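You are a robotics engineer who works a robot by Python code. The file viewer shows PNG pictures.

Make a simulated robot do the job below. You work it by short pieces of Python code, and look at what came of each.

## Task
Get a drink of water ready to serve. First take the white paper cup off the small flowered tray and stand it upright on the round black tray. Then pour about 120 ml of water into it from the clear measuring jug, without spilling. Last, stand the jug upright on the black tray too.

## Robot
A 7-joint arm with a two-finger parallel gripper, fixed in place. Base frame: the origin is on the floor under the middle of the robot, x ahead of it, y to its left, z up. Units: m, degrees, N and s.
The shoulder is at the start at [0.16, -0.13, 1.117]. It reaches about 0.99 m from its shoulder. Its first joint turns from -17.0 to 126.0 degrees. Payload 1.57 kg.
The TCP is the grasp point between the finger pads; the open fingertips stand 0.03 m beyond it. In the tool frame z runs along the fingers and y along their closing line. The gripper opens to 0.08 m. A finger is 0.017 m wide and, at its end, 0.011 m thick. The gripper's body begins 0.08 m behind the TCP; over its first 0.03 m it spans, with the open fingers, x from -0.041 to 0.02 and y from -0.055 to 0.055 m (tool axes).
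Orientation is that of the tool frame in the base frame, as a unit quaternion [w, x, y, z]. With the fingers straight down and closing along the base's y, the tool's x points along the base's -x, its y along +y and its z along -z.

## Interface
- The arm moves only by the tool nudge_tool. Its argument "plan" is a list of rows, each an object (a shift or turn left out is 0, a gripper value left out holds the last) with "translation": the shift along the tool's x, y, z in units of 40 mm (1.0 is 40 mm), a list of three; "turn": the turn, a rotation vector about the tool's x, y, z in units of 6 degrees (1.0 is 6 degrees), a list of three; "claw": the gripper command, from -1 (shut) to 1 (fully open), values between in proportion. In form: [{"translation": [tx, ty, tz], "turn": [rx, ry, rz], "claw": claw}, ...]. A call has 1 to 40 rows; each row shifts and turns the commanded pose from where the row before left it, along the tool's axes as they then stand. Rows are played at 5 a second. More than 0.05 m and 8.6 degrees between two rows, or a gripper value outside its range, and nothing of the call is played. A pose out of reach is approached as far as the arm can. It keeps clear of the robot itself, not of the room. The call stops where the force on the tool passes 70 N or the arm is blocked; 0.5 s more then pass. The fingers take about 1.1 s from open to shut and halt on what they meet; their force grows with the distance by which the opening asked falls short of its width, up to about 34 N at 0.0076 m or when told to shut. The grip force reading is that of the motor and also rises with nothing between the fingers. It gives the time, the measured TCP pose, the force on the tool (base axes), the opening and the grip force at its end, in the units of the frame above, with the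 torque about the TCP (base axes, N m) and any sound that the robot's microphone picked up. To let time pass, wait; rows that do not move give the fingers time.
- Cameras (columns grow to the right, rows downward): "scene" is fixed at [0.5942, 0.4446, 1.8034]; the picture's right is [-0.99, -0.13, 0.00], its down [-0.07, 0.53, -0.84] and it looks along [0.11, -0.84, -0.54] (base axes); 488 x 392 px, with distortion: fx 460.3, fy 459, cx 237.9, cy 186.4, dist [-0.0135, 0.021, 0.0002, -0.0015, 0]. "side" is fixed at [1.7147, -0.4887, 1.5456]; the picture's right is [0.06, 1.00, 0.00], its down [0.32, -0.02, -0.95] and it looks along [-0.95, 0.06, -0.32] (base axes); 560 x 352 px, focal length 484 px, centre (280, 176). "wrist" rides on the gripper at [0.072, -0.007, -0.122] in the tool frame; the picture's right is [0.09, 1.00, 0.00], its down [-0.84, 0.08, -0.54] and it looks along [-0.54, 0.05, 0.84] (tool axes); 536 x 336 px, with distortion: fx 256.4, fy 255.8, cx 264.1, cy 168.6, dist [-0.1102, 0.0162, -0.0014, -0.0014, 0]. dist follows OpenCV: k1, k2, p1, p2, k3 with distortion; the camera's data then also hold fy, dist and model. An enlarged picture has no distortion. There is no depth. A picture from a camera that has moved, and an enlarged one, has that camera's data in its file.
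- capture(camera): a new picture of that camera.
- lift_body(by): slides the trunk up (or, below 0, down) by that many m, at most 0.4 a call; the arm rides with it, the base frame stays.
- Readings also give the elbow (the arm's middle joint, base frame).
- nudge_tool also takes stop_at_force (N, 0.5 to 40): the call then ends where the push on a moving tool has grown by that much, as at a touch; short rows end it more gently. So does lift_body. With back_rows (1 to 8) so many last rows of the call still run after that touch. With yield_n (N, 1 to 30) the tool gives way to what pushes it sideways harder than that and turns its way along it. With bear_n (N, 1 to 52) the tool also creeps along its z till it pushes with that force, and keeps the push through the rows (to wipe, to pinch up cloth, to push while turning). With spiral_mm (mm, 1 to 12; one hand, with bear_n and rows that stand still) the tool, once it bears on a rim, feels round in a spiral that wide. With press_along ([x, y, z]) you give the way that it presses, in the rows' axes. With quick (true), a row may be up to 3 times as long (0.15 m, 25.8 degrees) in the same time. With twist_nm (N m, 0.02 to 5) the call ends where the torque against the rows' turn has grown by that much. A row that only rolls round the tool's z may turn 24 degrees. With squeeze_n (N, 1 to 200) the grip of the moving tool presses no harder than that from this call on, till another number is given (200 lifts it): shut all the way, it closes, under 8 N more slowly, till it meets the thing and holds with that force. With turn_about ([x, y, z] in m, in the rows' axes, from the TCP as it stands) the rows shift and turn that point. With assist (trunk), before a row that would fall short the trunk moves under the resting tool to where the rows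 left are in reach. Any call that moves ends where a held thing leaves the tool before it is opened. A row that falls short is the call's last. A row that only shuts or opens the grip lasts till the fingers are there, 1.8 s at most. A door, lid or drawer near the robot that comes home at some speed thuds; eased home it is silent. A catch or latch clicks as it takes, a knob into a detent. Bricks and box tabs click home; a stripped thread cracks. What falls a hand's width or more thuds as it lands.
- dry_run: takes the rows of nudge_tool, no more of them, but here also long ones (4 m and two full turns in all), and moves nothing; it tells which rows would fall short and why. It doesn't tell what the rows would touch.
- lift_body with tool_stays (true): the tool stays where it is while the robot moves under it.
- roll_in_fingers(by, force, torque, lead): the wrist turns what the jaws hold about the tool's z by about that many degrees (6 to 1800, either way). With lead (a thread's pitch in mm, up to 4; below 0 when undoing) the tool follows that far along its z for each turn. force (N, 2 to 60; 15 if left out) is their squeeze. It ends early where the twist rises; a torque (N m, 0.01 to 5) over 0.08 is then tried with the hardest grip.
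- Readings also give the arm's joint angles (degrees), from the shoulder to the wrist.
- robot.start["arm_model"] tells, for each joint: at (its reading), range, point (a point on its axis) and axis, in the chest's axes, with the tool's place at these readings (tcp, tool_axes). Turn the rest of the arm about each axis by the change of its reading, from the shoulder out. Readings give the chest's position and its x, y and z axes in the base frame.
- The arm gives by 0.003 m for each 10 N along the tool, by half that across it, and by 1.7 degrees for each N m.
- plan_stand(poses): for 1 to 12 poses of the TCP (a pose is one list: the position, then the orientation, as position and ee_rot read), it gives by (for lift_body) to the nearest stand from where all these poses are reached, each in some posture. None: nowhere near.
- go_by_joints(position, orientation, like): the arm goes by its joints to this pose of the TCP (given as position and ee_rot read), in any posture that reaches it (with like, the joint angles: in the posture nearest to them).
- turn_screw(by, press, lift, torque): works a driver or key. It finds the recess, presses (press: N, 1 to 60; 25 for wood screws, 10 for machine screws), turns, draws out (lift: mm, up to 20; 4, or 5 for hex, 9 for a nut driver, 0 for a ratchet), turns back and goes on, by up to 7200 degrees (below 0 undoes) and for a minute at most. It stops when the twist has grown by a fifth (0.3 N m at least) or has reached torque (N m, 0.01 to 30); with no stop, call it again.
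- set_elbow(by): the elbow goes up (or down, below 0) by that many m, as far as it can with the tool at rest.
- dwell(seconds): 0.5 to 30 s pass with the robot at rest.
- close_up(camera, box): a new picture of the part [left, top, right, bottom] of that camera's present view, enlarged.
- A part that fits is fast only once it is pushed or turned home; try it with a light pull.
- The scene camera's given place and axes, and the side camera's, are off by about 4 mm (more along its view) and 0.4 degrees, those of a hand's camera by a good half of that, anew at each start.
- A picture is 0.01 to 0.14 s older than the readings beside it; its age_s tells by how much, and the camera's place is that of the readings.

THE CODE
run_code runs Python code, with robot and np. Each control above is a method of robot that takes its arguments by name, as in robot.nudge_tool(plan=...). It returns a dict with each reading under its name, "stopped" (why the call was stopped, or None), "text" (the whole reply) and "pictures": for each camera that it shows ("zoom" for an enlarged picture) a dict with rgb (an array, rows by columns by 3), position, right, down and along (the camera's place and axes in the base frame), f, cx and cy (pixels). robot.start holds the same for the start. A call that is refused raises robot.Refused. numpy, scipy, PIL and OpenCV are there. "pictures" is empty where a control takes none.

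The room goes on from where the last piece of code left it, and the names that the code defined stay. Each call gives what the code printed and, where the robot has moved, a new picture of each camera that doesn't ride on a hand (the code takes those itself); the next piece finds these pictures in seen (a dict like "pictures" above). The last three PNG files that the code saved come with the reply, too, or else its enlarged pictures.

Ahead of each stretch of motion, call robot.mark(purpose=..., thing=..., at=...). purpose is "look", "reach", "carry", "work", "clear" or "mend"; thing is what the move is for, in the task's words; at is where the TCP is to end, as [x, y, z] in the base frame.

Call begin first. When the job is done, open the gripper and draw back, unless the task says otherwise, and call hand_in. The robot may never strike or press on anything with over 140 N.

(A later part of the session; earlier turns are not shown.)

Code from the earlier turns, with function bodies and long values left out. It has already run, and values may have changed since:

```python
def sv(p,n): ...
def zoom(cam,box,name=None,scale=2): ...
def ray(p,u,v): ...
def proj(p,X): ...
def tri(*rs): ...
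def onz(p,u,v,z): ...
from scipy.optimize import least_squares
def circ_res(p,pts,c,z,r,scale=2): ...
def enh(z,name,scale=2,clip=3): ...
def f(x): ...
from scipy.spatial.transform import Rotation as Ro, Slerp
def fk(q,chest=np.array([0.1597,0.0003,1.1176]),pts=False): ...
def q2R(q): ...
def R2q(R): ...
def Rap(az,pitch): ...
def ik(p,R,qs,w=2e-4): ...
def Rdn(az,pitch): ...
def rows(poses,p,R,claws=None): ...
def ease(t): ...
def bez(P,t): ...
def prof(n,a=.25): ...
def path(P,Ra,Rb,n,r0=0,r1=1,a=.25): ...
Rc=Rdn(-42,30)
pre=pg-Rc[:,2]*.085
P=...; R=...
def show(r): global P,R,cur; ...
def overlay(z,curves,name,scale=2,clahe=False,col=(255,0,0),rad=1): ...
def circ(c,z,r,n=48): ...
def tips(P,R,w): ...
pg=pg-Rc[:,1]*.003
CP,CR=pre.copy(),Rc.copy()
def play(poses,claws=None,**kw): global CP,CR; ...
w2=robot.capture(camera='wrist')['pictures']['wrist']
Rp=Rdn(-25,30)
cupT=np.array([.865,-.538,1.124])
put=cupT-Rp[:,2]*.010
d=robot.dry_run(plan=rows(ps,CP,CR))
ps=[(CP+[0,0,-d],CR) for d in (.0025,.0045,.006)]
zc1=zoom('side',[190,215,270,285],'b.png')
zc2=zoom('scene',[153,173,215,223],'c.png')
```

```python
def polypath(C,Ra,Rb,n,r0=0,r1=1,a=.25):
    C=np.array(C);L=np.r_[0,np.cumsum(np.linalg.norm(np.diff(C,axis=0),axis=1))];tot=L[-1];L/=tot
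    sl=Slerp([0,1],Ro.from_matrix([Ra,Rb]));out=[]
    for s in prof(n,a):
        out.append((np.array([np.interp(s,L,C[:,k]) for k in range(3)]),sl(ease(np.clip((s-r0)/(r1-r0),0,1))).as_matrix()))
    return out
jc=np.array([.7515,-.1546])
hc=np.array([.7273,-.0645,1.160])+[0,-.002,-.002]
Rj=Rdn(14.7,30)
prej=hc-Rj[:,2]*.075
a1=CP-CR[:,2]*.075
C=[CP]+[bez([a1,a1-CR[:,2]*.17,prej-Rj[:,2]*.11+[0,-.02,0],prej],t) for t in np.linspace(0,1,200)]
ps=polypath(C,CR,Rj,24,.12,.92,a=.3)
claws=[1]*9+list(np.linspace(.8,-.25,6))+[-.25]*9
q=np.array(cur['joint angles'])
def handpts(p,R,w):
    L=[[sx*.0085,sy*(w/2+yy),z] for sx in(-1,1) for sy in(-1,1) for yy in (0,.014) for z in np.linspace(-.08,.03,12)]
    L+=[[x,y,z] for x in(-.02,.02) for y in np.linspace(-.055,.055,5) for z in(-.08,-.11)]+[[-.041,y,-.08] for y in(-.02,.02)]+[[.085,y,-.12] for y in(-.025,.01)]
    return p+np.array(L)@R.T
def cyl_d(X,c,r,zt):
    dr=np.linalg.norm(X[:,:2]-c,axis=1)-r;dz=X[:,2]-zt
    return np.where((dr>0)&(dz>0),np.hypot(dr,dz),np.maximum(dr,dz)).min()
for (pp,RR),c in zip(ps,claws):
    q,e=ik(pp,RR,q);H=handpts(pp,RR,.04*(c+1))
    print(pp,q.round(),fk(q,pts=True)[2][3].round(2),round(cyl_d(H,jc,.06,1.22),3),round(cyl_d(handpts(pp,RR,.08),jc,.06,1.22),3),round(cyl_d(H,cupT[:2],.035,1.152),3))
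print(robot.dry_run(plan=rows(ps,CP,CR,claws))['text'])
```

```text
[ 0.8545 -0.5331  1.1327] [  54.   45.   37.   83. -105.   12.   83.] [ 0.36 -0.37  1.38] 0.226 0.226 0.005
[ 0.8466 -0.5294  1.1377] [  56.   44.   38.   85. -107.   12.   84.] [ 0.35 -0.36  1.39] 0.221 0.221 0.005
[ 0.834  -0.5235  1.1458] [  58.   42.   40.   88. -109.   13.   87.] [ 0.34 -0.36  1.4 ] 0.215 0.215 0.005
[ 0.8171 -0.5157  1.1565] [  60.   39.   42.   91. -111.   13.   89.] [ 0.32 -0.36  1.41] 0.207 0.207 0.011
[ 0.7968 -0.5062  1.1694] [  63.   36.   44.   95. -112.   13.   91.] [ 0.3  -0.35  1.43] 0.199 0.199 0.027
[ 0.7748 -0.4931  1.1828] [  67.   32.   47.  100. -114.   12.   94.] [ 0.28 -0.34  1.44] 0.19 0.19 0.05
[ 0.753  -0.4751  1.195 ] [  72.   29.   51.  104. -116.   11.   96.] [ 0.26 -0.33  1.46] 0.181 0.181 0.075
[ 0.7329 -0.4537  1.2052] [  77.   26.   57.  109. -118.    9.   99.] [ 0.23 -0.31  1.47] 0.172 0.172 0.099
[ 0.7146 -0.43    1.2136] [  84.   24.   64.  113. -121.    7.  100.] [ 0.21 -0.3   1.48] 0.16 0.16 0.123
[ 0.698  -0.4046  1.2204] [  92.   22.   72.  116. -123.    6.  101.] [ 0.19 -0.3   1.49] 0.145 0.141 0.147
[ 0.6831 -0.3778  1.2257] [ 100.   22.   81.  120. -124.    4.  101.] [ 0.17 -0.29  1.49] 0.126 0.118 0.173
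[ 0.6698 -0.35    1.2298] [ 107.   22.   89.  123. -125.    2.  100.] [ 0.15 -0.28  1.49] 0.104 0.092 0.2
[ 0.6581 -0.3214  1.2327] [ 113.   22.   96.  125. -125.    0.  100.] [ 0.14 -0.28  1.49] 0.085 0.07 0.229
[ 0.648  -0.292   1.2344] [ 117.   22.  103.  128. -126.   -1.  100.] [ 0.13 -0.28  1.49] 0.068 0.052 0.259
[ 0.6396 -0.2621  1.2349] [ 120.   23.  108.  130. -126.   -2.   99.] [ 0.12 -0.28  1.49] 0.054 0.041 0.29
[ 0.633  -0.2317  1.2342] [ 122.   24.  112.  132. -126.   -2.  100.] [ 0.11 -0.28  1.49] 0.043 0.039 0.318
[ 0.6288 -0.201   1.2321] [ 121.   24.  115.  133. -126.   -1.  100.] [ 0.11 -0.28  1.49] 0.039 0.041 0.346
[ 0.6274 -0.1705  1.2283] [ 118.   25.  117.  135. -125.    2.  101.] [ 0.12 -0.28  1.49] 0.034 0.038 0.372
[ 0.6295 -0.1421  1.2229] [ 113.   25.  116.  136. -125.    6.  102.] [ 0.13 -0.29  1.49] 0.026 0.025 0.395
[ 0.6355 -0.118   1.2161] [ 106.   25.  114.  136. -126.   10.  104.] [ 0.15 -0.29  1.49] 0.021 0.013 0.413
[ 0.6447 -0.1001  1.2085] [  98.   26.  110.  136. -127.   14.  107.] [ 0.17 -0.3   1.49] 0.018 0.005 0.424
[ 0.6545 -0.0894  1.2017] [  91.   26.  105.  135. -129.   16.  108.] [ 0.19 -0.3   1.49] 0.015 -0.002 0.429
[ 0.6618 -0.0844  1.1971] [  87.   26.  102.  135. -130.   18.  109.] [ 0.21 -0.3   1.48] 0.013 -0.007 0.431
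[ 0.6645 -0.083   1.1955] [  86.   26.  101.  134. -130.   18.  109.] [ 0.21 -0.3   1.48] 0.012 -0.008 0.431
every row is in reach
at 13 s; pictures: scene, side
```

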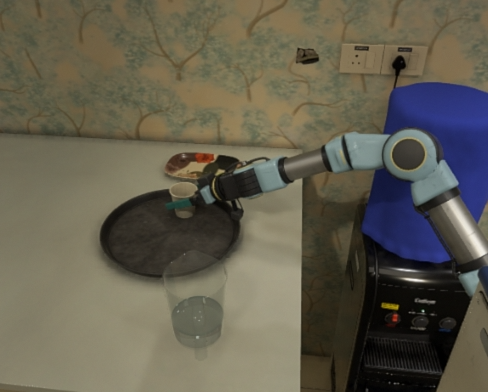

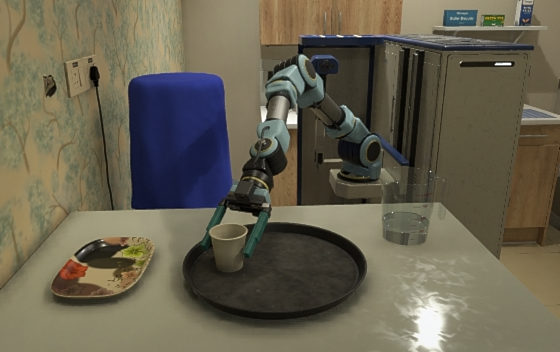

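```python
prej=hc-Rj[:,2]*.085
C=[CP]+[bez([a1,a1-CR[:,2]*.17,prej-Rj[:,2]*.10+[0,-.02,0],prej],t) for t in np.linspace(0,1,200)]
ps=polypath(C,CR,Rj,24,.12,.92,a=.3)
robot.mark(purpose='reach',thing='clear measuring jug',at=(hc-Rj[:,2]*.005).tolist())
r=play(ps,claws,squeeze_n=200);print(P-CP)
w4=robot.capture(camera='wrist')['pictures']['wrist']
def hmodel(c,az=14.7,a=.011,b=.006):
    t=np.array([np.cos(np.radians(az)),np.sin(np.radians(az)),0]);n=np.array([-t[1],t[0],0])
    return np.array([np.r_[c[:2],z]+a*np.cos(u)*t+b*np.sin(u)*n for z in(1.11,1.135,1.16,1.185) for u in np.linspace(0,2*np.pi,16,endpoint=False)])
cv=[circ(jc,1.2184,.0589),circ(jc,1.0736,.0497),hmodel(np.array([.7273,-.0645])),tips(P,R,cur['grip_width'])]
zw=zoom('wrist',[110,0,380,260]);overlay(zw,cv,'a.png',clahe=True)
za=zoom('side',[370,150,470,255]);overlay(za,cv,'b.png',clahe=True)
zb=zoom('scene',[150,245,290,365]);overlay(zb,cv,'c.png',clahe=True)
```

```text
time: 17.6
position: [0.655, -0.0849, 1.2009]
ee_rot: [0.494, -0.112, 0.86, 0.063]
force: [-1.0, -0.1, -0.4]
wrist_torque: [0.0, 0.0, -0.01]
grip_width: 0.0298
grasp_force: 0.0
joint angles: [91.7, 24.8, 105.8, 135.2, -129.1, 16.2, 109.6]
elbow: [0.1923, -0.293, 1.4885]
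joints allow a turn about the tool's z of: [130.0, -320.0]
trunk travel left (down, up): [-0.692, 0.098]
chest position: [0.1603, -0.0009, 1.1174]
chest axes: [[1.0, 0.0, -0.0004], [0.0, 1.0, 0.0], [0.0004, 0.0, 1.0]]
[-0.0011  0.0003  0.0004]
at 18 s; pictures: scene, side, a.png, b.png, c.png
```

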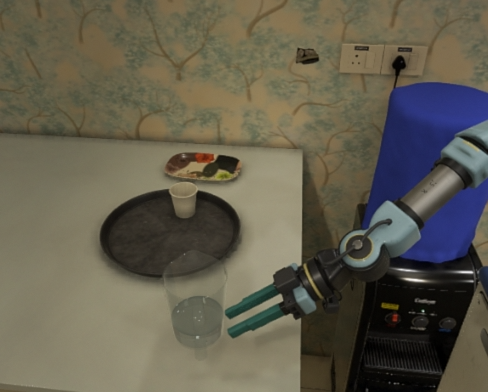

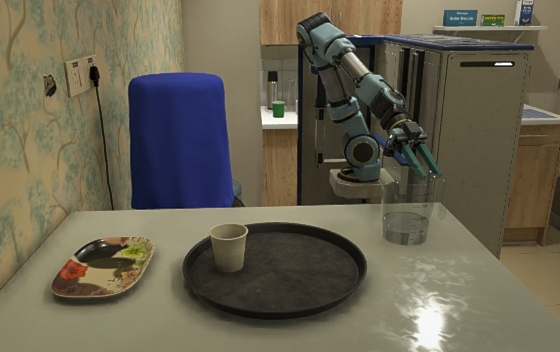

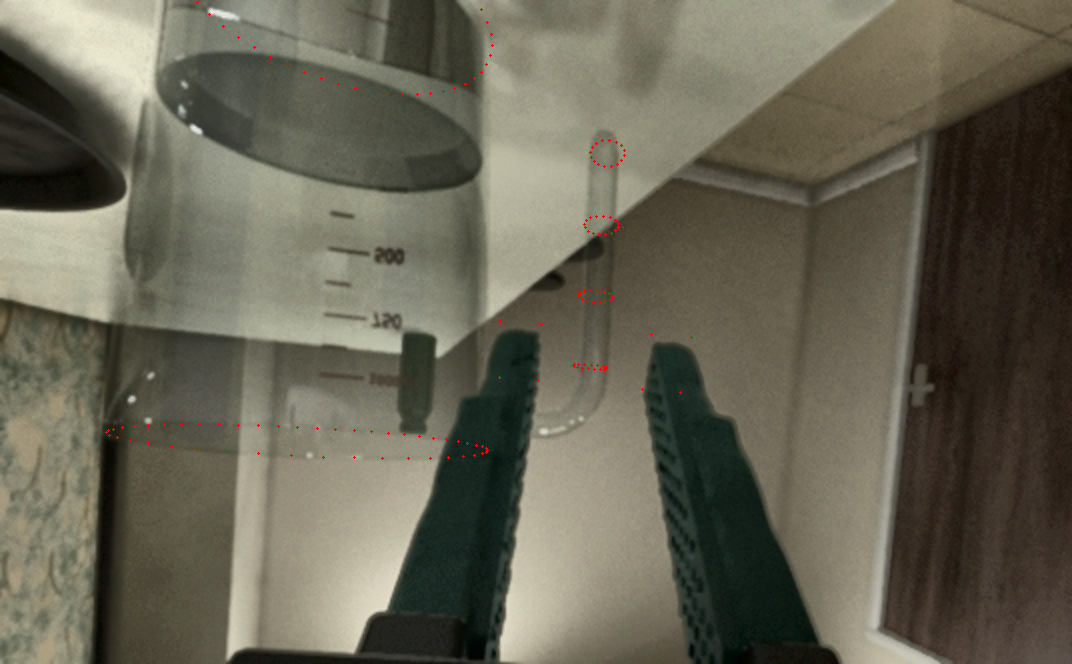

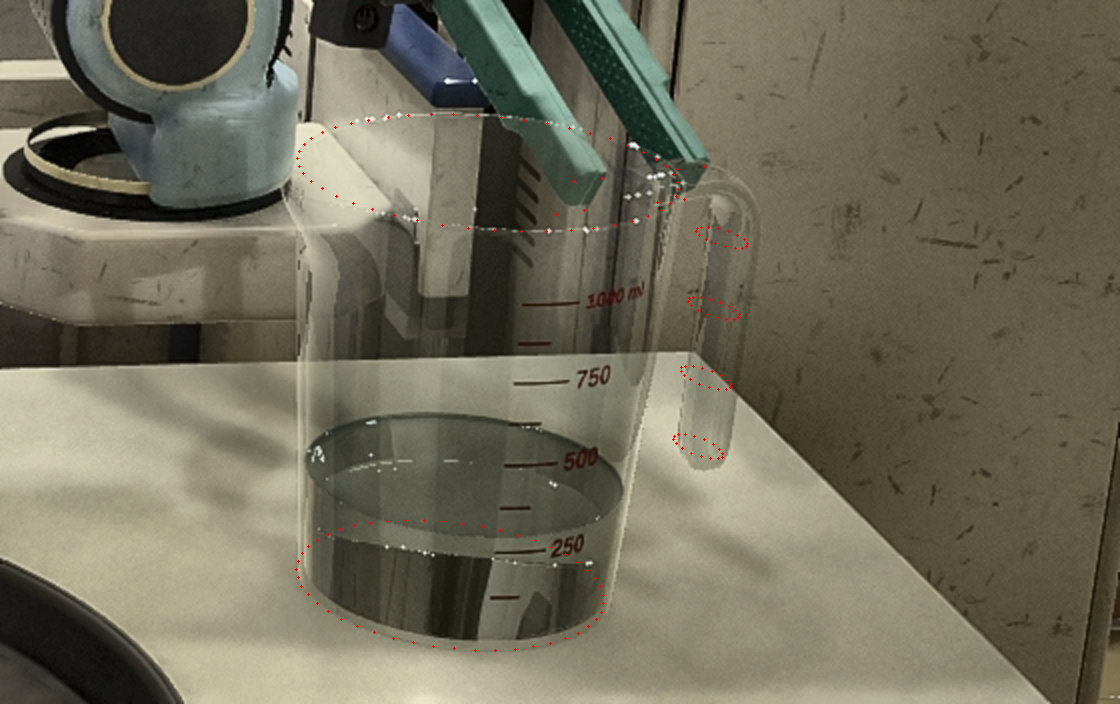

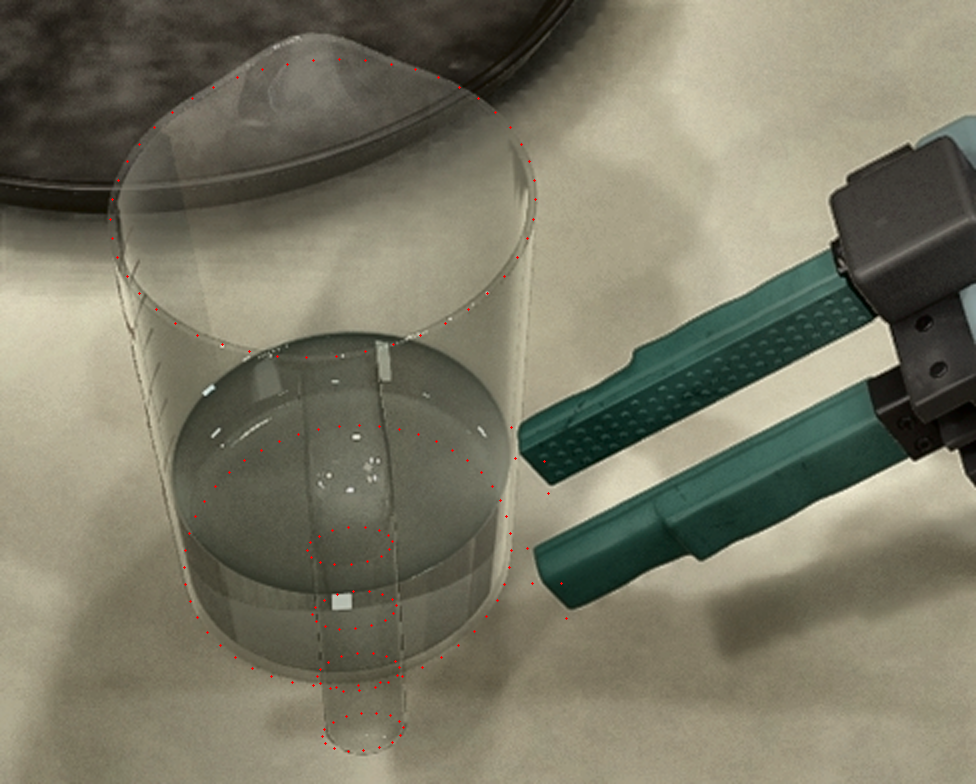

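```python
def rot(ax,deg): return Ro.from_rotvec(np.array(ax,float)/np.linalg.norm(ax)*np.radians(deg)).as_matrix()
t0=np.array([np.cos(np.radians(14.7)),np.sin(np.radians(14.7)),0])
Rg=rot(t0,-1.7)@Rj
hc=np.array([.7273,-.0648,1.160])
gj=hc-Rg[:,2]*.005
robot.mark(purpose='reach',thing='clear measuring jug',at=gj.tolist())
ps=path([CP,gj-Rg[:,2]*.055,gj],CR,Rg,8,0,.5,a=.4)
ps.append(ps[-1])
r=play(ps,[-.25]*8+[-1]);print(P-CP)
Pg,Rgm=P.copy(),R.copy()
cv=[circ(jc,1.2184,.0589),circ(jc,1.0736,.0497),tips(P,R,cur['grip_width'])]
wg=robot.capture(camera='wrist')['pictures']['wrist'];overlay(wg,cv,'a.png',clahe=True)
zwg=zoom('wrist',[0,0,340,270])
za=zoom('side',[370,150,470,255]);overlay(za,cv,'b.png',clahe=True)
zb=zoom('scene',[150,245,290,365]);overlay(zb,cv,'c.png',clahe=True)
```

```text
time: 20.3
position: [0.7219, -0.0674, 1.1635]
ee_rot: [0.498, -0.12, 0.858, 0.052]
force: [-0.8, 0.6, 0.0]
wrist_torque: [-0.04, -0.02, 0.09]
grip_width: 0.0096
grasp_force: 33.6
joint angles: [63.5, 30.9, 81.8, 128.1, -134.9, 24.6, 109.6]
elbow: [0.2905, -0.3004, 1.4618]
joints allow a turn about the tool's z of: [130.0, -320.0]
trunk travel left (down, up): [-0.692, 0.098]
chest position: [0.1604, -0.0009, 1.1178]
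chest axes: [[1.0, 0.0, -0.0005], [0.0, 1.0, 0.0], [0.0005, 0.0, 1.0]]
[-0.0012 -0.0016  0.001 ]
at 20 s; pictures: scene, side, a.png, b.png, c.png
```

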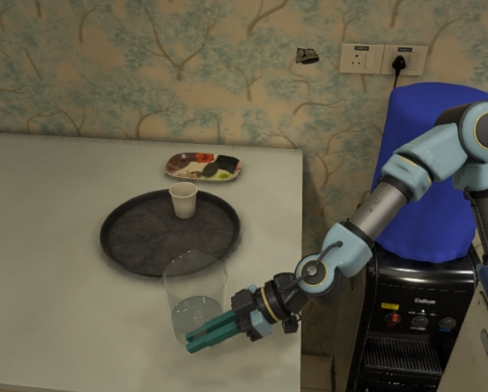

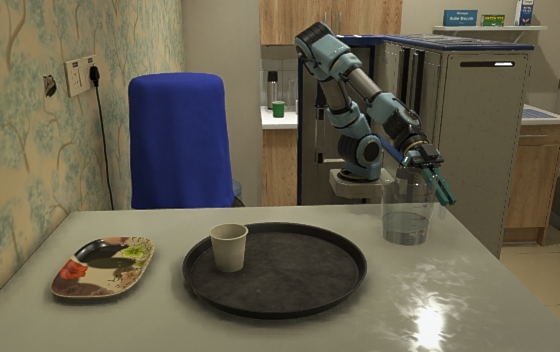

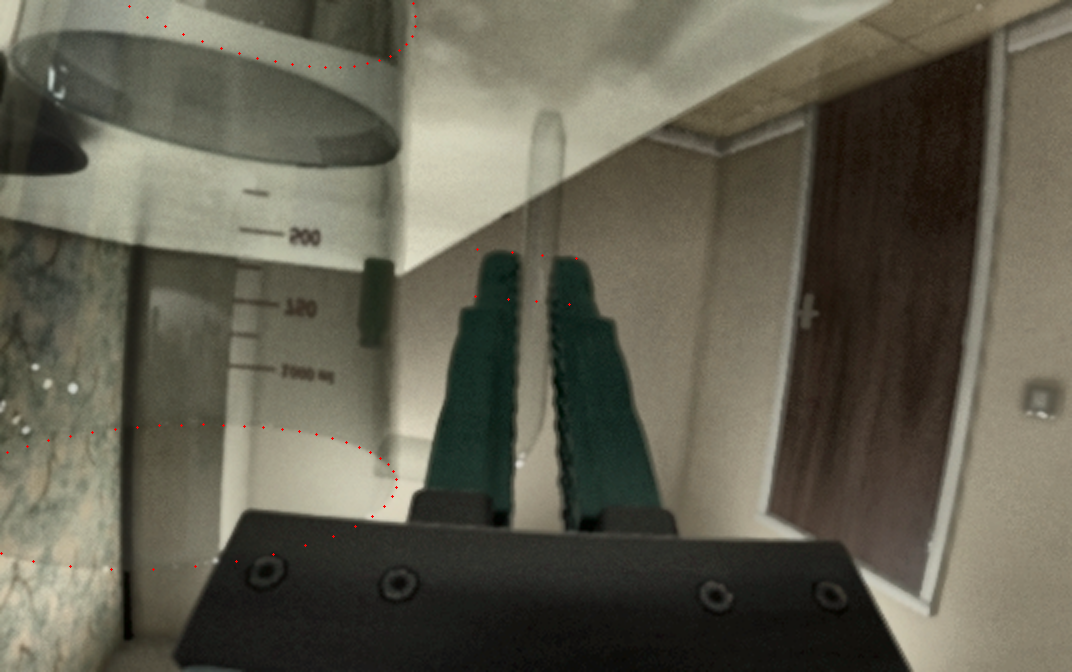

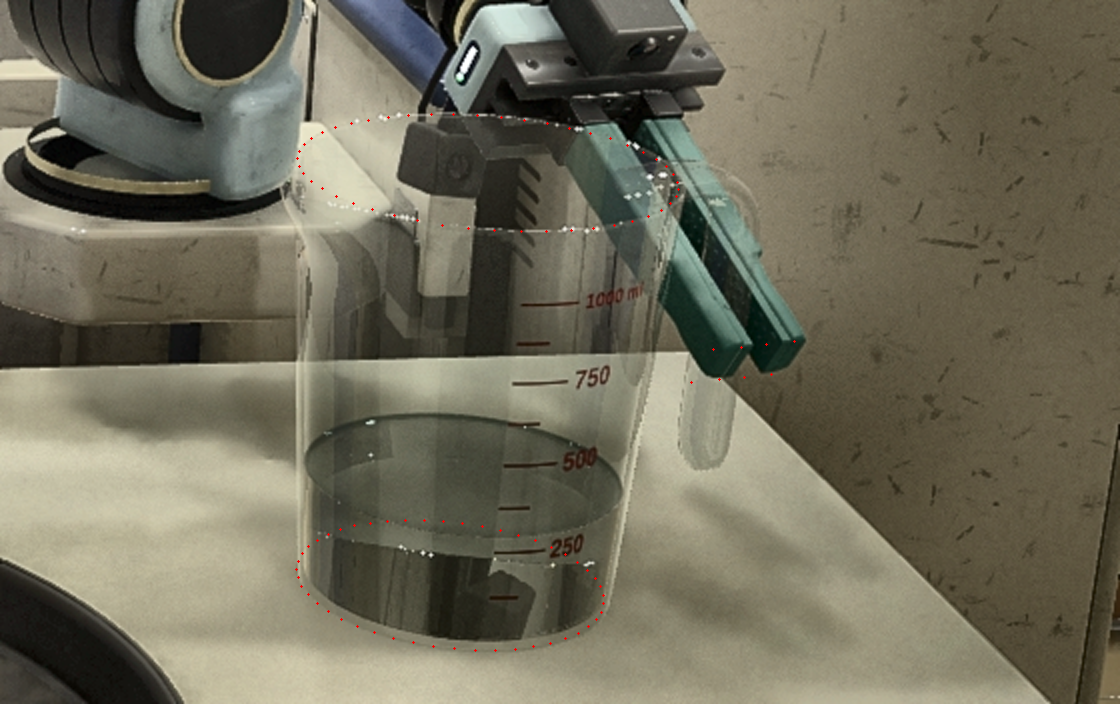

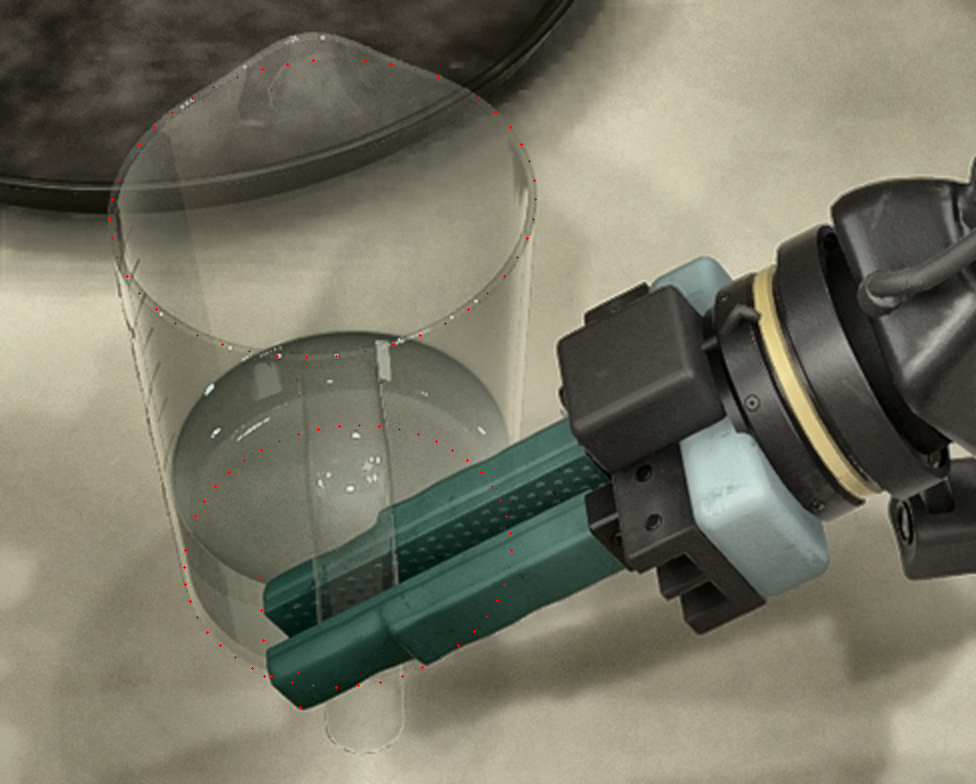

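```python
zs0=zoom('side',[370,150,470,255])
robot.mark(purpose='carry',thing='clear measuring jug',at=[.87,-.37,1.27])
ps=path([CP,CP+[0,0,.03],CP+[.002,-.006,.05]],CR,CR,7,a=.5)
r=play(ps);print(P-CP,np.degrees(Ro.from_matrix(R@CR.T).as_rotvec()))
# jug frame: origin base centre, x = spout, z up
s0=np.array([np.cos(np.radians(-75.3)),np.sin(np.radians(-75.3)),0])
RJ0=np.stack([s0,np.cross([0,0,1],s0),[0,0,1]],1);PJ0=np.r_[jc,1.0736]
rel_R=Rgm.T@RJ0;rel_p=Rgm.T@(PJ0-Pg)
H=.1448
def jugcurves(pj,Rj_):
    th=np.linspace(-np.pi,np.pi,60,endpoint=False)
    rr=.0589+.0123*np.exp(-(th/.33)**2)
    top=np.stack([rr*np.cos(th),rr*np.sin(th),H+0*th],1)
    return [pj+top@Rj_.T,pj+circ([0,0],0,.0497)@Rj_.T]
cv=jugcurves(P+R@rel_p,R@rel_R)
wl=robot.capture(camera='wrist')['pictures']['wrist'];overlay(wl,cv,'a.png',clahe=True)
zwl=zoom('wrist',[0,0,340,270])
zs1=zoom('side',[370,130,470,235]);overlay(zs1,cv,'b.png',clahe=True)
zb=zoom('scene',[150,225,290,345]);overlay(zb,cv,'c.png',clahe=True)
```

```text
time: 22.0
position: [0.7241, -0.0737, 1.213]
ee_rot: [0.498, -0.119, 0.857, 0.05]
force: [-0.7, 0.0, -4.1]
wrist_torque: [0.36, 0.15, -0.03]
grip_width: 0.0096
grasp_force: 34.2
joint angles: [70.2, 20.7, 84.4, 123.9, -127.2, 12.7, 107.8]
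elbow: [0.2474, -0.2503, 1.4959]
joints allow a turn about the tool's z of: [130.0, -320.0]
trunk travel left (down, up): [-0.692, 0.098]
chest position: [0.1605, -0.0009, 1.1169]
chest axes: [[1.0, 0.0, -0.0005], [0.0, 1.0, 0.0], [0.0005, 0.0, 1.0]]
[-0.001  -0.0019  0.0005] [-0.1568 -0.122   0.0244]
at 22 s; pictures: scene, side, a.png, b.png, c.png
```

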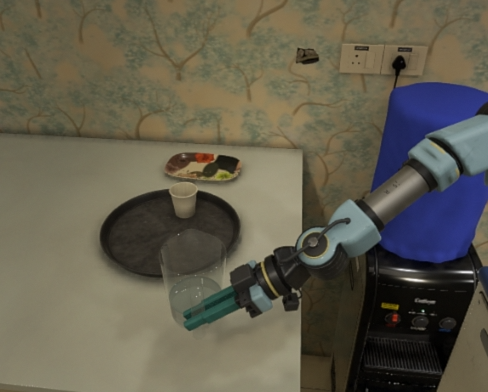

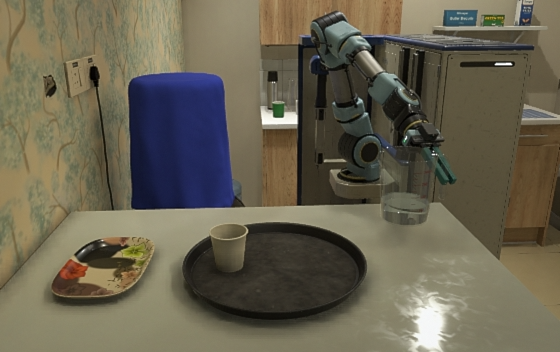

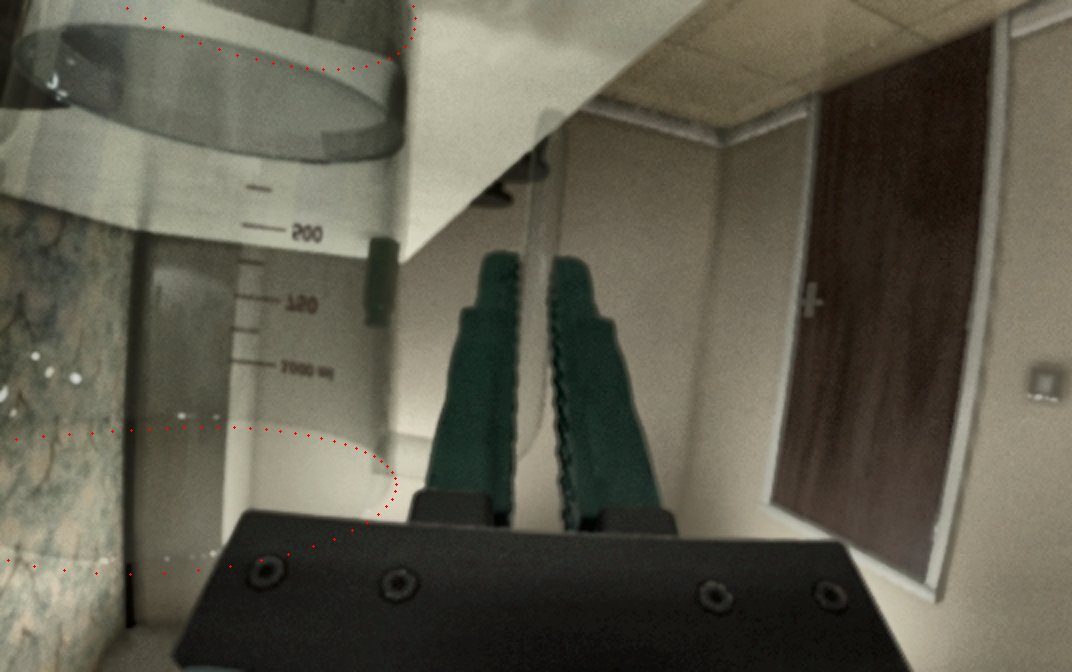

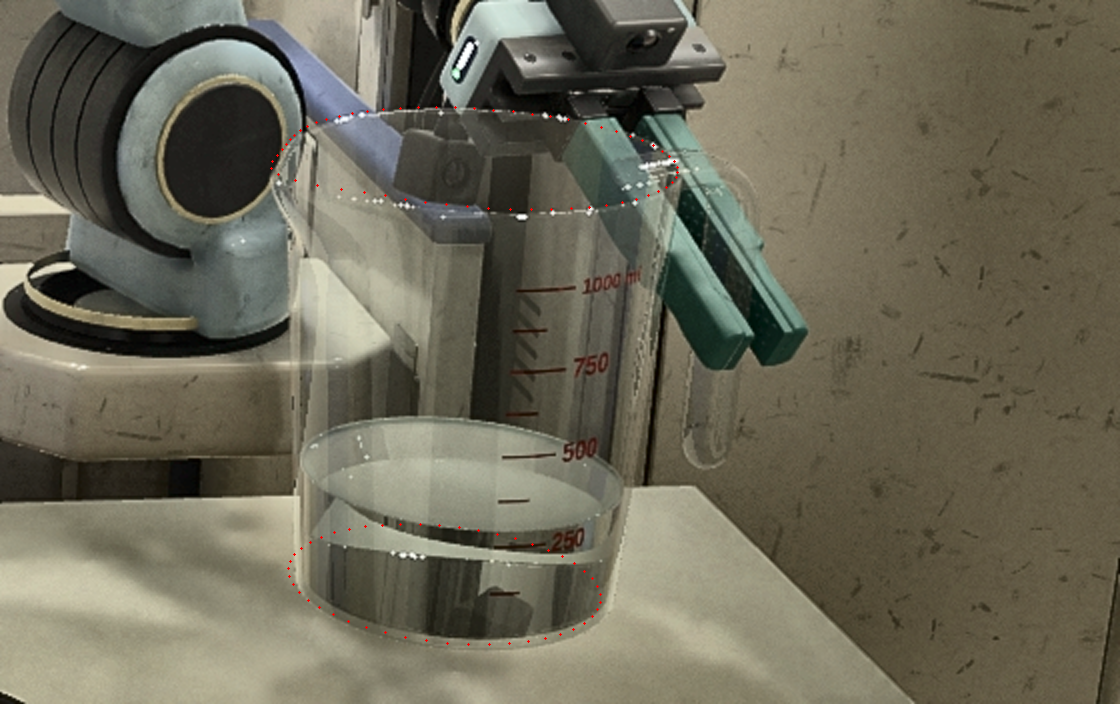

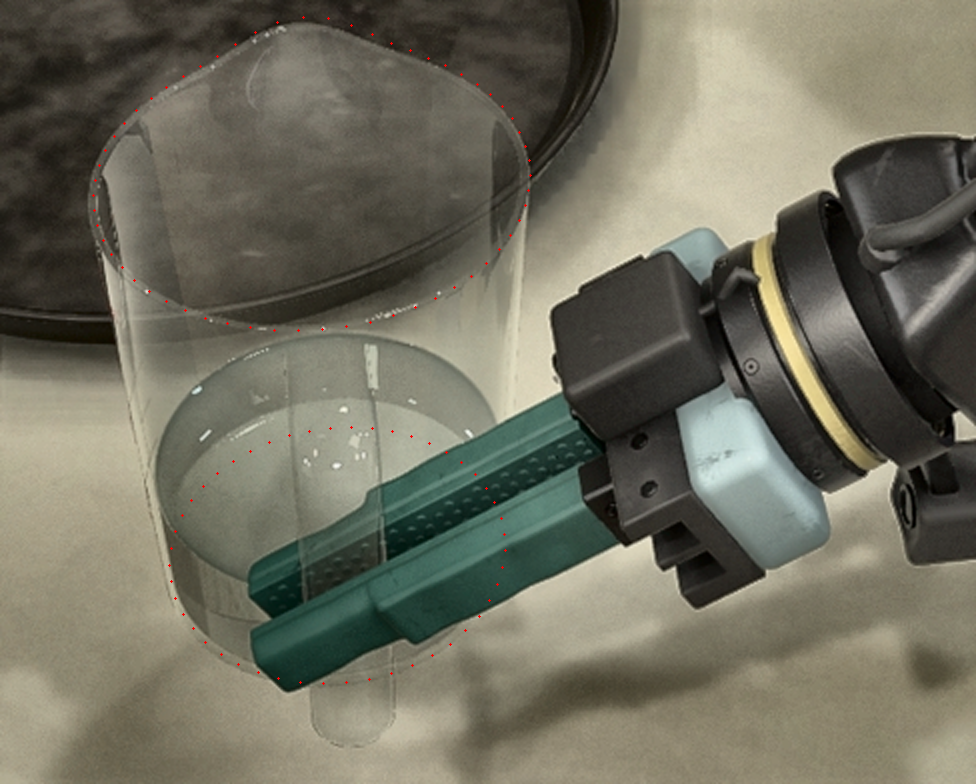

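```python
r1=[(357,180),(385,135),(460,101),(560,87),(650,98),(710,125),(730,160),(700,205),(620,239),(530,248),(440,239),(380,213)]
r2=[(267,272),(300,208),(380,163),(490,148),(590,163),(660,200),(690,250),(560,368),(470,379),(370,365),(300,329)]
b1=[(428,535),(470,565),(550,577),(620,568),(670,543),(690,508)]
b2=[(362,652),(410,690),(500,707),(590,688),(640,655),(657,618)]
s=least_squares(lambda x:circ_res(zc1,r1,x[:2],x[2],x[3])+circ_res(zc2,r2,x[:2],x[2],x[3])+circ_res(zc1,b1,x[:2],x[4],x[5])+circ_res(zc2,b2,x[:2],x[4],x[5]),[.865,-.538,1.15,.036,1.076,.026],diff_step=1e-4)
print(s.x,np.round(s.fun,1));CU=s.x
# cup volume against depth under the rim top
for zb_ in (.001,.005):
    zz=np.linspace(CU[4]+zb_,CU[2]+.0015,500);rr=np.interp(zz,[CU[4],CU[2]],[.0257,.0343]);V=np.cumsum(np.pi*rr**2)*(zz[1]-zz[0])*1e6
    print('cup',zb_,V[-1],{v:round(float(np.interp(v,V,zz)),4) for v in(60,80,100,110,120,130,140)})
xs=np.linspace(-.06,.06,481);zs=np.linspace(.0021,H,400);XX,ZZ=np.meshgrid(xs,zs)
RR_=.048+(ZZ-.0021)*.0646;W=2*np.sqrt(np.maximum(0,RR_**2-XX**2))*(xs[1]-xs[0])*(zs[1]-zs[0])*1e6
def vol(th,lx,lz):
    a=np.radians(th);return W[(ZZ*np.cos(a)-XX*np.sin(a))<lz*np.cos(a)-lx*np.sin(a)].sum()
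for th in range(52,84,2):print(th,[round(vol(th,*l)) for l in((.0705,H),(.0558,H-.022),(.0572,H))])
ce1=zoom('side',[190,205,270,275]);ce2=zoom('scene',[153,168,215,218])
overlay(ce1,[circ(CU[:2],CU[2],CU[3])],'a.png');overlay(ce2,[circ(CU[:2],CU[2],CU[3])],'b.png')
zsp=zoom('side',[365,140,415,190]);enh(zsp,'c.png')
```

```text
[ 0.8656 -0.536   1.1501  0.0353  1.0763  0.0259] [ 0.7  0.5  0.7  0.9  0.5  0.1 -0.6 -0.6 -0.1 -0.3 -0.1  0.1  0.3  0.1  0.  -0.6 -1.2 -1.4 -0.6  1.   0.8  0.4  0.1  0.4 -0.2 -0.4 -0.1 -0.3 -0.6  0.5  0.3
  0.4  0.3  0.2 -0.3]
cup 0.001 213.96650069984062 {60: 1.1028, 80: 1.1102, 100: 1.1173, 110: 1.1207, 120: 1.124, 130: 1.1272, 140: 1.1303}
cup 0.005 205.42107821062223 {60: 1.106, 80: 1.1133, 100: 1.1202, 110: 1.1235, 120: 1.1267, 130: 1.1299, 140: 1.133}
52 [432, 406, 577]
54 [383, 370, 533]
56 [336, 335, 487]
58 [291, 301, 441]
60 [249, 269, 395]
62 [209, 238, 351]
64 [172, 208, 309]
66 [137, 180, 269]
68 [106, 154, 230]
70 [78, 129, 194]
72 [54, 106, 159]
74 [34, 84, 128]
76 [17, 65, 98]
78 [6, 47, 71]
80 [1, 31, 47]
82 [0, 18, 27]
at 22 s; pictures: a.png, b.png, c.png
```

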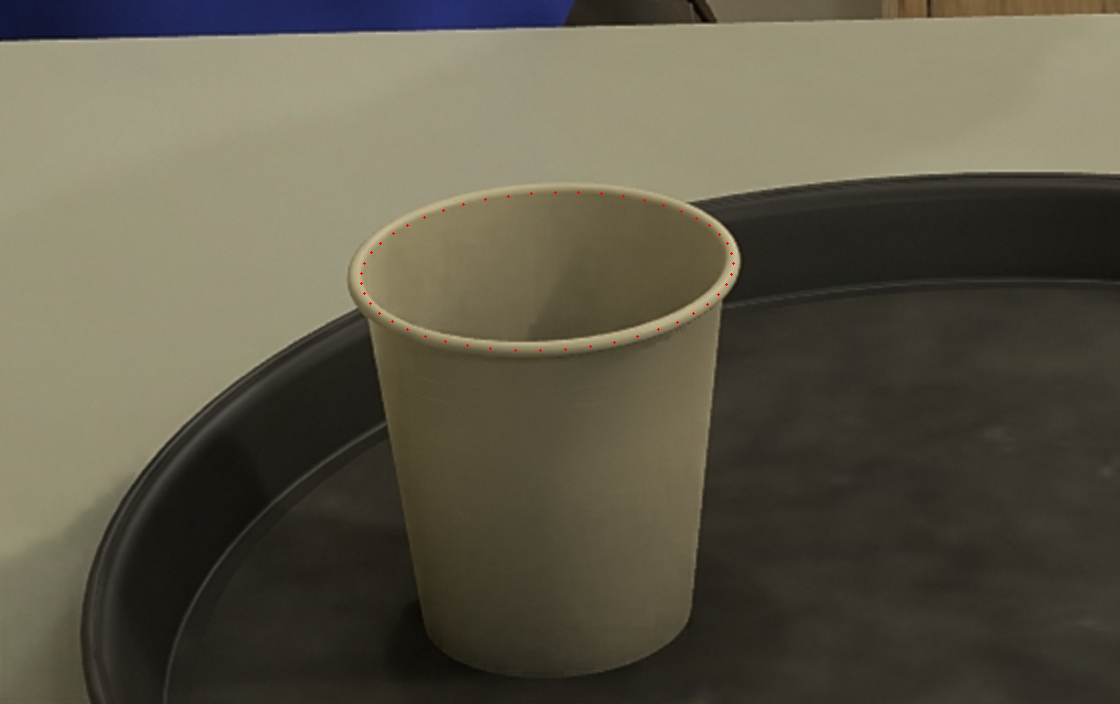

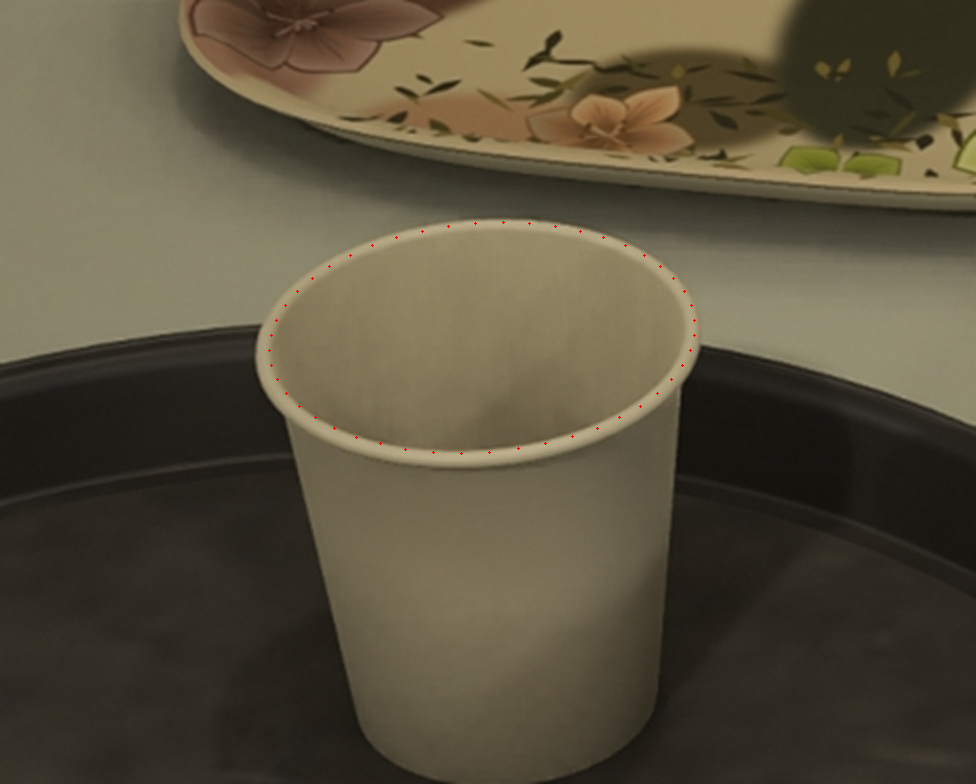

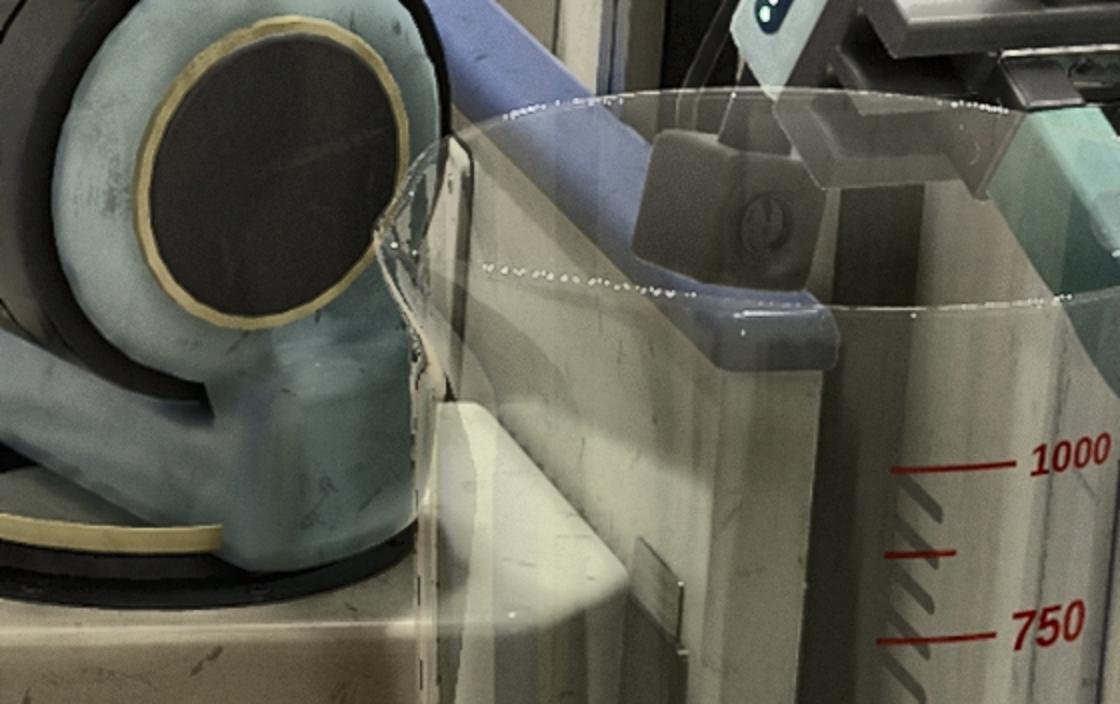

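```python
def sagged(deg):
    S_=rot(t0,deg);h=Pg+Rgm[:,2]*.005
    return Rgm.T@(S_@RJ0),Rgm.T@(h+S_@(PJ0-h)-Pg)
rel_R,rel_p=sagged(1.0)
LIP=np.array([.0712,0,H])
def Rjug(az,tilt): return rot([0,0,1],az)@rot([0,1,0],tilt)
def tool_from(lip,az,tilt,pt=LIP):
    RJ=Rjug(az,tilt);pj=lip-RJ@pt;Rt=RJ@rel_R.T;return pj-Rt@rel_p,Rt
def jug_of(p,Rt): return p+Rt@rel_p,Rt@rel_R
def jstate(p,Rt):
    pj,RJ=jug_of(p,Rt);u=RJ[:,2];y=RJ[:,1]
    az=np.degrees(np.arctan2(y[1],y[0]))-90;sdir=np.array([np.cos(np.radians(az)),np.sin(np.radians(az)),0])
    return pj+RJ@LIP,az,np.degrees(np.arctan2(u@sdir,u[2])),np.degrees(np.arcsin(y[2]))
th=np.linspace(-np.pi,np.pi,90,endpoint=False)
SURF=np.concatenate([np.stack([(r_:=.05+.0095*z/H+.0123*np.exp(-(th/.33)**2)*max(0,(z-H+.028)/.028))*np.cos(th),r_*np.sin(th),z+0*th],1) for z in np.linspace(0,H,50)]+[np.array([[-.098,y,z] for y in(-.011,.011) for z in np.linspace(.027,.135,10)])])
trc=np.array([.881,-.448])
def clear(p,Rt):
    pj,RJ=jug_of(p,Rt);X=np.r_[pj+SURF@RJ.T,handpts(p,Rt,.01)]
    rr=np.linalg.norm(X[:,:2]-trc,axis=1)
    return round(cyl_d(X,CU[:2],.037,1.152),4),round(np.hypot(rr-.171,np.maximum(X[:,2]-1.096,0)).min(),4),round(X[:,2].min()-1.0767,4)
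l0,az0,ti0,ro0=jstate(CP,CR);print(l0,az0,ti0,ro0,jstate(P,R))
AZ=-93;sd=np.array([np.cos(np.radians(AZ)),np.sin(np.radians(AZ)),0])
cupW=np.r_[CU[:2]+[0,-.0015],1.1505]
lipT=cupW-sd*.014+[0,0,.019]
pT,RT=tool_from(lipT,AZ,52)
ps=polypath([bez([CP,CP+[.03,-.06,.035],pT+[-.01,.12,.02],pT],t) for t in np.linspace(0,1,200)],CR,RT,26,0,1,a=.35)
# tilt late, yaw early
out=[];dR=CR@tool_from(l0,az0,ti0)[1].T
for (pp,_),s_ in zip(ps,prof(26,.35)):
    az=az0+(AZ-az0)*ease(min(1,s_/.8));ti=ti0+(52-ti0)*np.clip((s_-.15)/.85,0,1)**1.6
    out.append((pp,Ro.from_rotvec(Ro.from_matrix(dR).as_rotvec()*(1-s_)).as_matrix()@tool_from(l0,az,ti)[1]))
ps=out
q=np.array(cur['joint angles'])
more=[tool_from(lipT,AZ,t) for t in(58,64,70,74)]
for pp,RR in ps+more:
    q,e=ik(pp,RR,q);j=jstate(pp,RR);print(pp,j[0],round(j[2]),clear(pp,RR),q.round(),fk(q,pts=True)[2][3].round(2))
print(robot.dry_run(plan=rows(ps+more,CP,CR))['text'])
```

```text
[ 0.7724 -0.229   1.2644] -75.52299772783695 1.0332930571044516 -0.03652401495447021 (array([ 0.7714, -0.2308,  1.2655]), np.float64(-75.49860867871739), np.float64(0.8509139697018565), np.float64(0.042381570727677044))
[ 0.7257 -0.0731  1.2132] [ 0.7731 -0.2303  1.2652] 1 (np.float64(0.3025), np.float64(0.0978), np.float64(0.0441)) [  69.   21.   83.  123. -127.   13.  107.] [ 0.25 -0.25  1.49]
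[ 0.7276 -0.0767  1.2153] [ 0.7749 -0.234   1.2672] 1 (np.float64(0.2986), np.float64(0.0944), np.float64(0.0461)) [  69.   21.   83.  123. -127.   12.  107.] [ 0.25 -0.25  1.49]
[ 0.7309 -0.0827  1.2185] [ 0.7779 -0.2401  1.2704] 1 (np.float64(0.2922), np.float64(0.0889), np.float64(0.0493)) [  69.   20.   82.  122. -126.   10.  107.] [ 0.25 -0.25  1.49]
[ 0.7356 -0.0909  1.2226] [ 0.7819 -0.2484  1.2745] 1 (np.float64(0.2834), np.float64(0.0818), np.float64(0.0534)) [  69.   19.   80.  121. -126.    9.  106.] [ 0.24 -0.25  1.5 ]
[ 0.7416 -0.101   1.2272] [ 0.7867 -0.2589  1.2792] 1 (np.float64(0.2725), np.float64(0.0738), np.float64(0.0581)) [  69.   19.   78.  120. -125.    7.  106.] [ 0.24 -0.24  1.5 ]
[ 0.7489 -0.1128  1.2322] [ 0.7919 -0.2712  1.2842] 1 (np.float64(0.2596), np.float64(0.0659), np.float64(0.0631)) [  67.   18.   75.  118. -125.    5.  105.] [ 0.24 -0.24  1.5 ]
[ 0.757  -0.1259  1.2373] [ 0.7974 -0.2855  1.288 ] 1 (np.float64(0.2457), np.float64(0.0591), np.float64(0.0671)) [  65.   17.   70.  116. -124.    2.  105.] [ 0.25 -0.23  1.5 ]
[ 0.7659 -0.14    1.2422] [ 0.8028 -0.3013  1.2899] 2 (np.float64(0.2312), np.float64(0.0542), np.float64(0.0695)) [  62.   16.   65.  114. -123.   -0.  106.] [ 0.25 -0.23  1.5 ]
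[ 0.775  -0.1548  1.2469] [ 0.8079 -0.3182  1.2902] 4 (np.float64(0.2166), np.float64(0.0517), np.float64(0.0706)) [  58.   16.   59.  112. -123.   -3.  108.] [ 0.25 -0.22  1.5 ]
[ 0.7842 -0.1698  1.2511] [ 0.8126 -0.3354  1.289 ] 6 (np.float64(0.2023), np.float64(0.0513), np.float64(0.0705)) [  55.   16.   53.  110. -124.   -5.  111.] [ 0.26 -0.22  1.5 ]
[ 0.7932 -0.185   1.255 ] [ 0.8169 -0.3526  1.2864] 8 (np.float64(0.188), np.float64(0.0509), np.float64(0.0693)) [  52.   16.   48.  108. -125.   -7.  114.] [ 0.27 -0.22  1.5 ]
[ 0.8021 -0.2003  1.2584] [ 0.8209 -0.3698  1.2824] 11 (np.float64(0.1738), np.float64(0.0504), np.float64(0.0673)) [  50.   17.   45.  105. -126.   -9.  117.] [ 0.27 -0.22  1.5 ]
[ 0.8107 -0.2159  1.2614] [ 0.8248 -0.3868  1.2772] 13 (np.float64(0.1596), np.float64(0.0499), np.float64(0.0645)) [  48.   18.   42.  103. -126.  -10.  120.] [ 0.28 -0.23  1.49]
[ 0.819  -0.2317  1.264 ] [ 0.8286 -0.4035  1.2707] 16 (np.float64(0.1453), np.float64(0.0497), np.float64(0.061)) [  48.   19.   40.  101. -126.  -12.  123.] [ 0.29 -0.23  1.49]
[ 0.827  -0.2478  1.2662] [ 0.8325 -0.4199  1.263 ] 20 (np.float64(0.1307), np.float64(0.05), np.float64(0.0571)) [  48.   21.   38.   98. -126.  -14.  125.] [ 0.29 -0.24  1.48]
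[ 0.8346 -0.2641  1.2679] [ 0.8367 -0.4357  1.2542] 23 (np.float64(0.116), np.float64(0.0512), np.float64(0.0527)) [  48.   22.   38.   96. -125.  -16.  127.] [ 0.3  -0.25  1.48]
[ 0.8417 -0.2807  1.2691] [ 0.8412 -0.4511  1.2443] 27 (np.float64(0.1009), np.float64(0.0533), np.float64(0.048)) [  49.   24.   37.   93. -125.  -18.  128.] [ 0.31 -0.26  1.47]
[ 0.8481 -0.2974  1.2698] [ 0.8462 -0.4657  1.2334] 31 (np.float64(0.0858), np.float64(0.0566), np.float64(0.0432)) [  50.   26.   37.   91. -124.  -21.  130.] [ 0.31 -0.27  1.46]
[ 0.8537 -0.3139  1.2699] [ 0.8516 -0.4793  1.2219] 35 (np.float64(0.0708), np.float64(0.0607), np.float64(0.0384)) [  51.   29.   37.   88. -123.  -23.  131.] [ 0.32 -0.29  1.46]
[ 0.8583 -0.3295  1.2694] [ 0.8563 -0.4912  1.2103] 39 (np.float64(0.056), np.float64(0.0651), np.float64(0.0339)) [  52.   31.   37.   85. -122.  -26.  132.] [ 0.32 -0.3   1.45]
[ 0.8618 -0.3437  1.2686] [ 0.86   -0.5014  1.1993] 42 (np.float64(0.0429), np.float64(0.0694), np.float64(0.0298)) [  52.   33.   37.   83. -122.  -29.  134.] [ 0.33 -0.31  1.44]
[ 0.8642 -0.3561  1.2674] [ 0.8627 -0.5096  1.1893] 46 (np.float64(0.0319), np.float64(0.0731), np.float64(0.0265)) [  53.   35.   36.   81. -121.  -31.  135.] [ 0.33 -0.32  1.43]
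[ 0.8658 -0.3662  1.2662] [ 0.8645 -0.5158  1.181 ] 48 (np.float64(0.0232), np.float64(0.0762), np.float64(0.0238)) [  54.   36.   36.   80. -121.  -33.  136.] [ 0.33 -0.33  1.42]
[ 0.8668 -0.3736  1.2652] [ 0.8656 -0.5201  1.1747] 50 (np.float64(0.0169), np.float64(0.0784), np.float64(0.0219)) [  54.   37.   36.   78. -120.  -34.  137.] [ 0.34 -0.33  1.42]
[ 0.8672 -0.3781  1.2645] [ 0.8661 -0.5227  1.1708] 52 (np.float64(0.0131), np.float64(0.0797), np.float64(0.0207)) [  54.   38.   36.   78. -120.  -35.  138.] [ 0.34 -0.34  1.42]
[ 0.8673 -0.3797  1.2642] [ 0.8663 -0.5235  1.1695] 52 (np.float64(0.0119), np.float64(0.0801), np.float64(0.0204)) [  54.   38.   36.   78. -120.  -35.  138.] [ 0.34 -0.34  1.42]
[ 0.8668 -0.3903  1.2787] [ 0.8663 -0.5235  1.1695] 58 (np.float64(0.0147), np.float64(0.0868), np.float64(0.034)) [  55.   39.   36.   75. -119.  -39.  143.] [ 0.34 -0.35  1.41]
[ 0.8661 -0.4025  1.292 ] [ 0.8663 -0.5235  1.1695] 64 (np.float64(0.017), np.float64(0.0943), np.float64(0.0484)) [  56.   41.   37.   72. -118.  -43.  147.] [ 0.34 -0.35  1.4 ]
[ 0.8654 -0.4159  1.304 ] [ 0.8663 -0.5235  1.1695] 70 (np.float64(0.0169), np.float64(0.1027), np.float64(0.0632)) [  57.   42.   37.   69. -117.  -46.  152.] [ 0.34 -0.36  1.39]
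[ 0.8649 -0.4256  1.3111] [ 0.8663 -0.5235  1.1695] 74 (np.float64(0.0169), np.float64(0.1087), np.float64(0.0733)) [  57.   43.   37.   66. -116.  -48.  155.] [ 0.34 -0.37  1.39]
every row is in reach
at 22 s; pictures: scene, side
```

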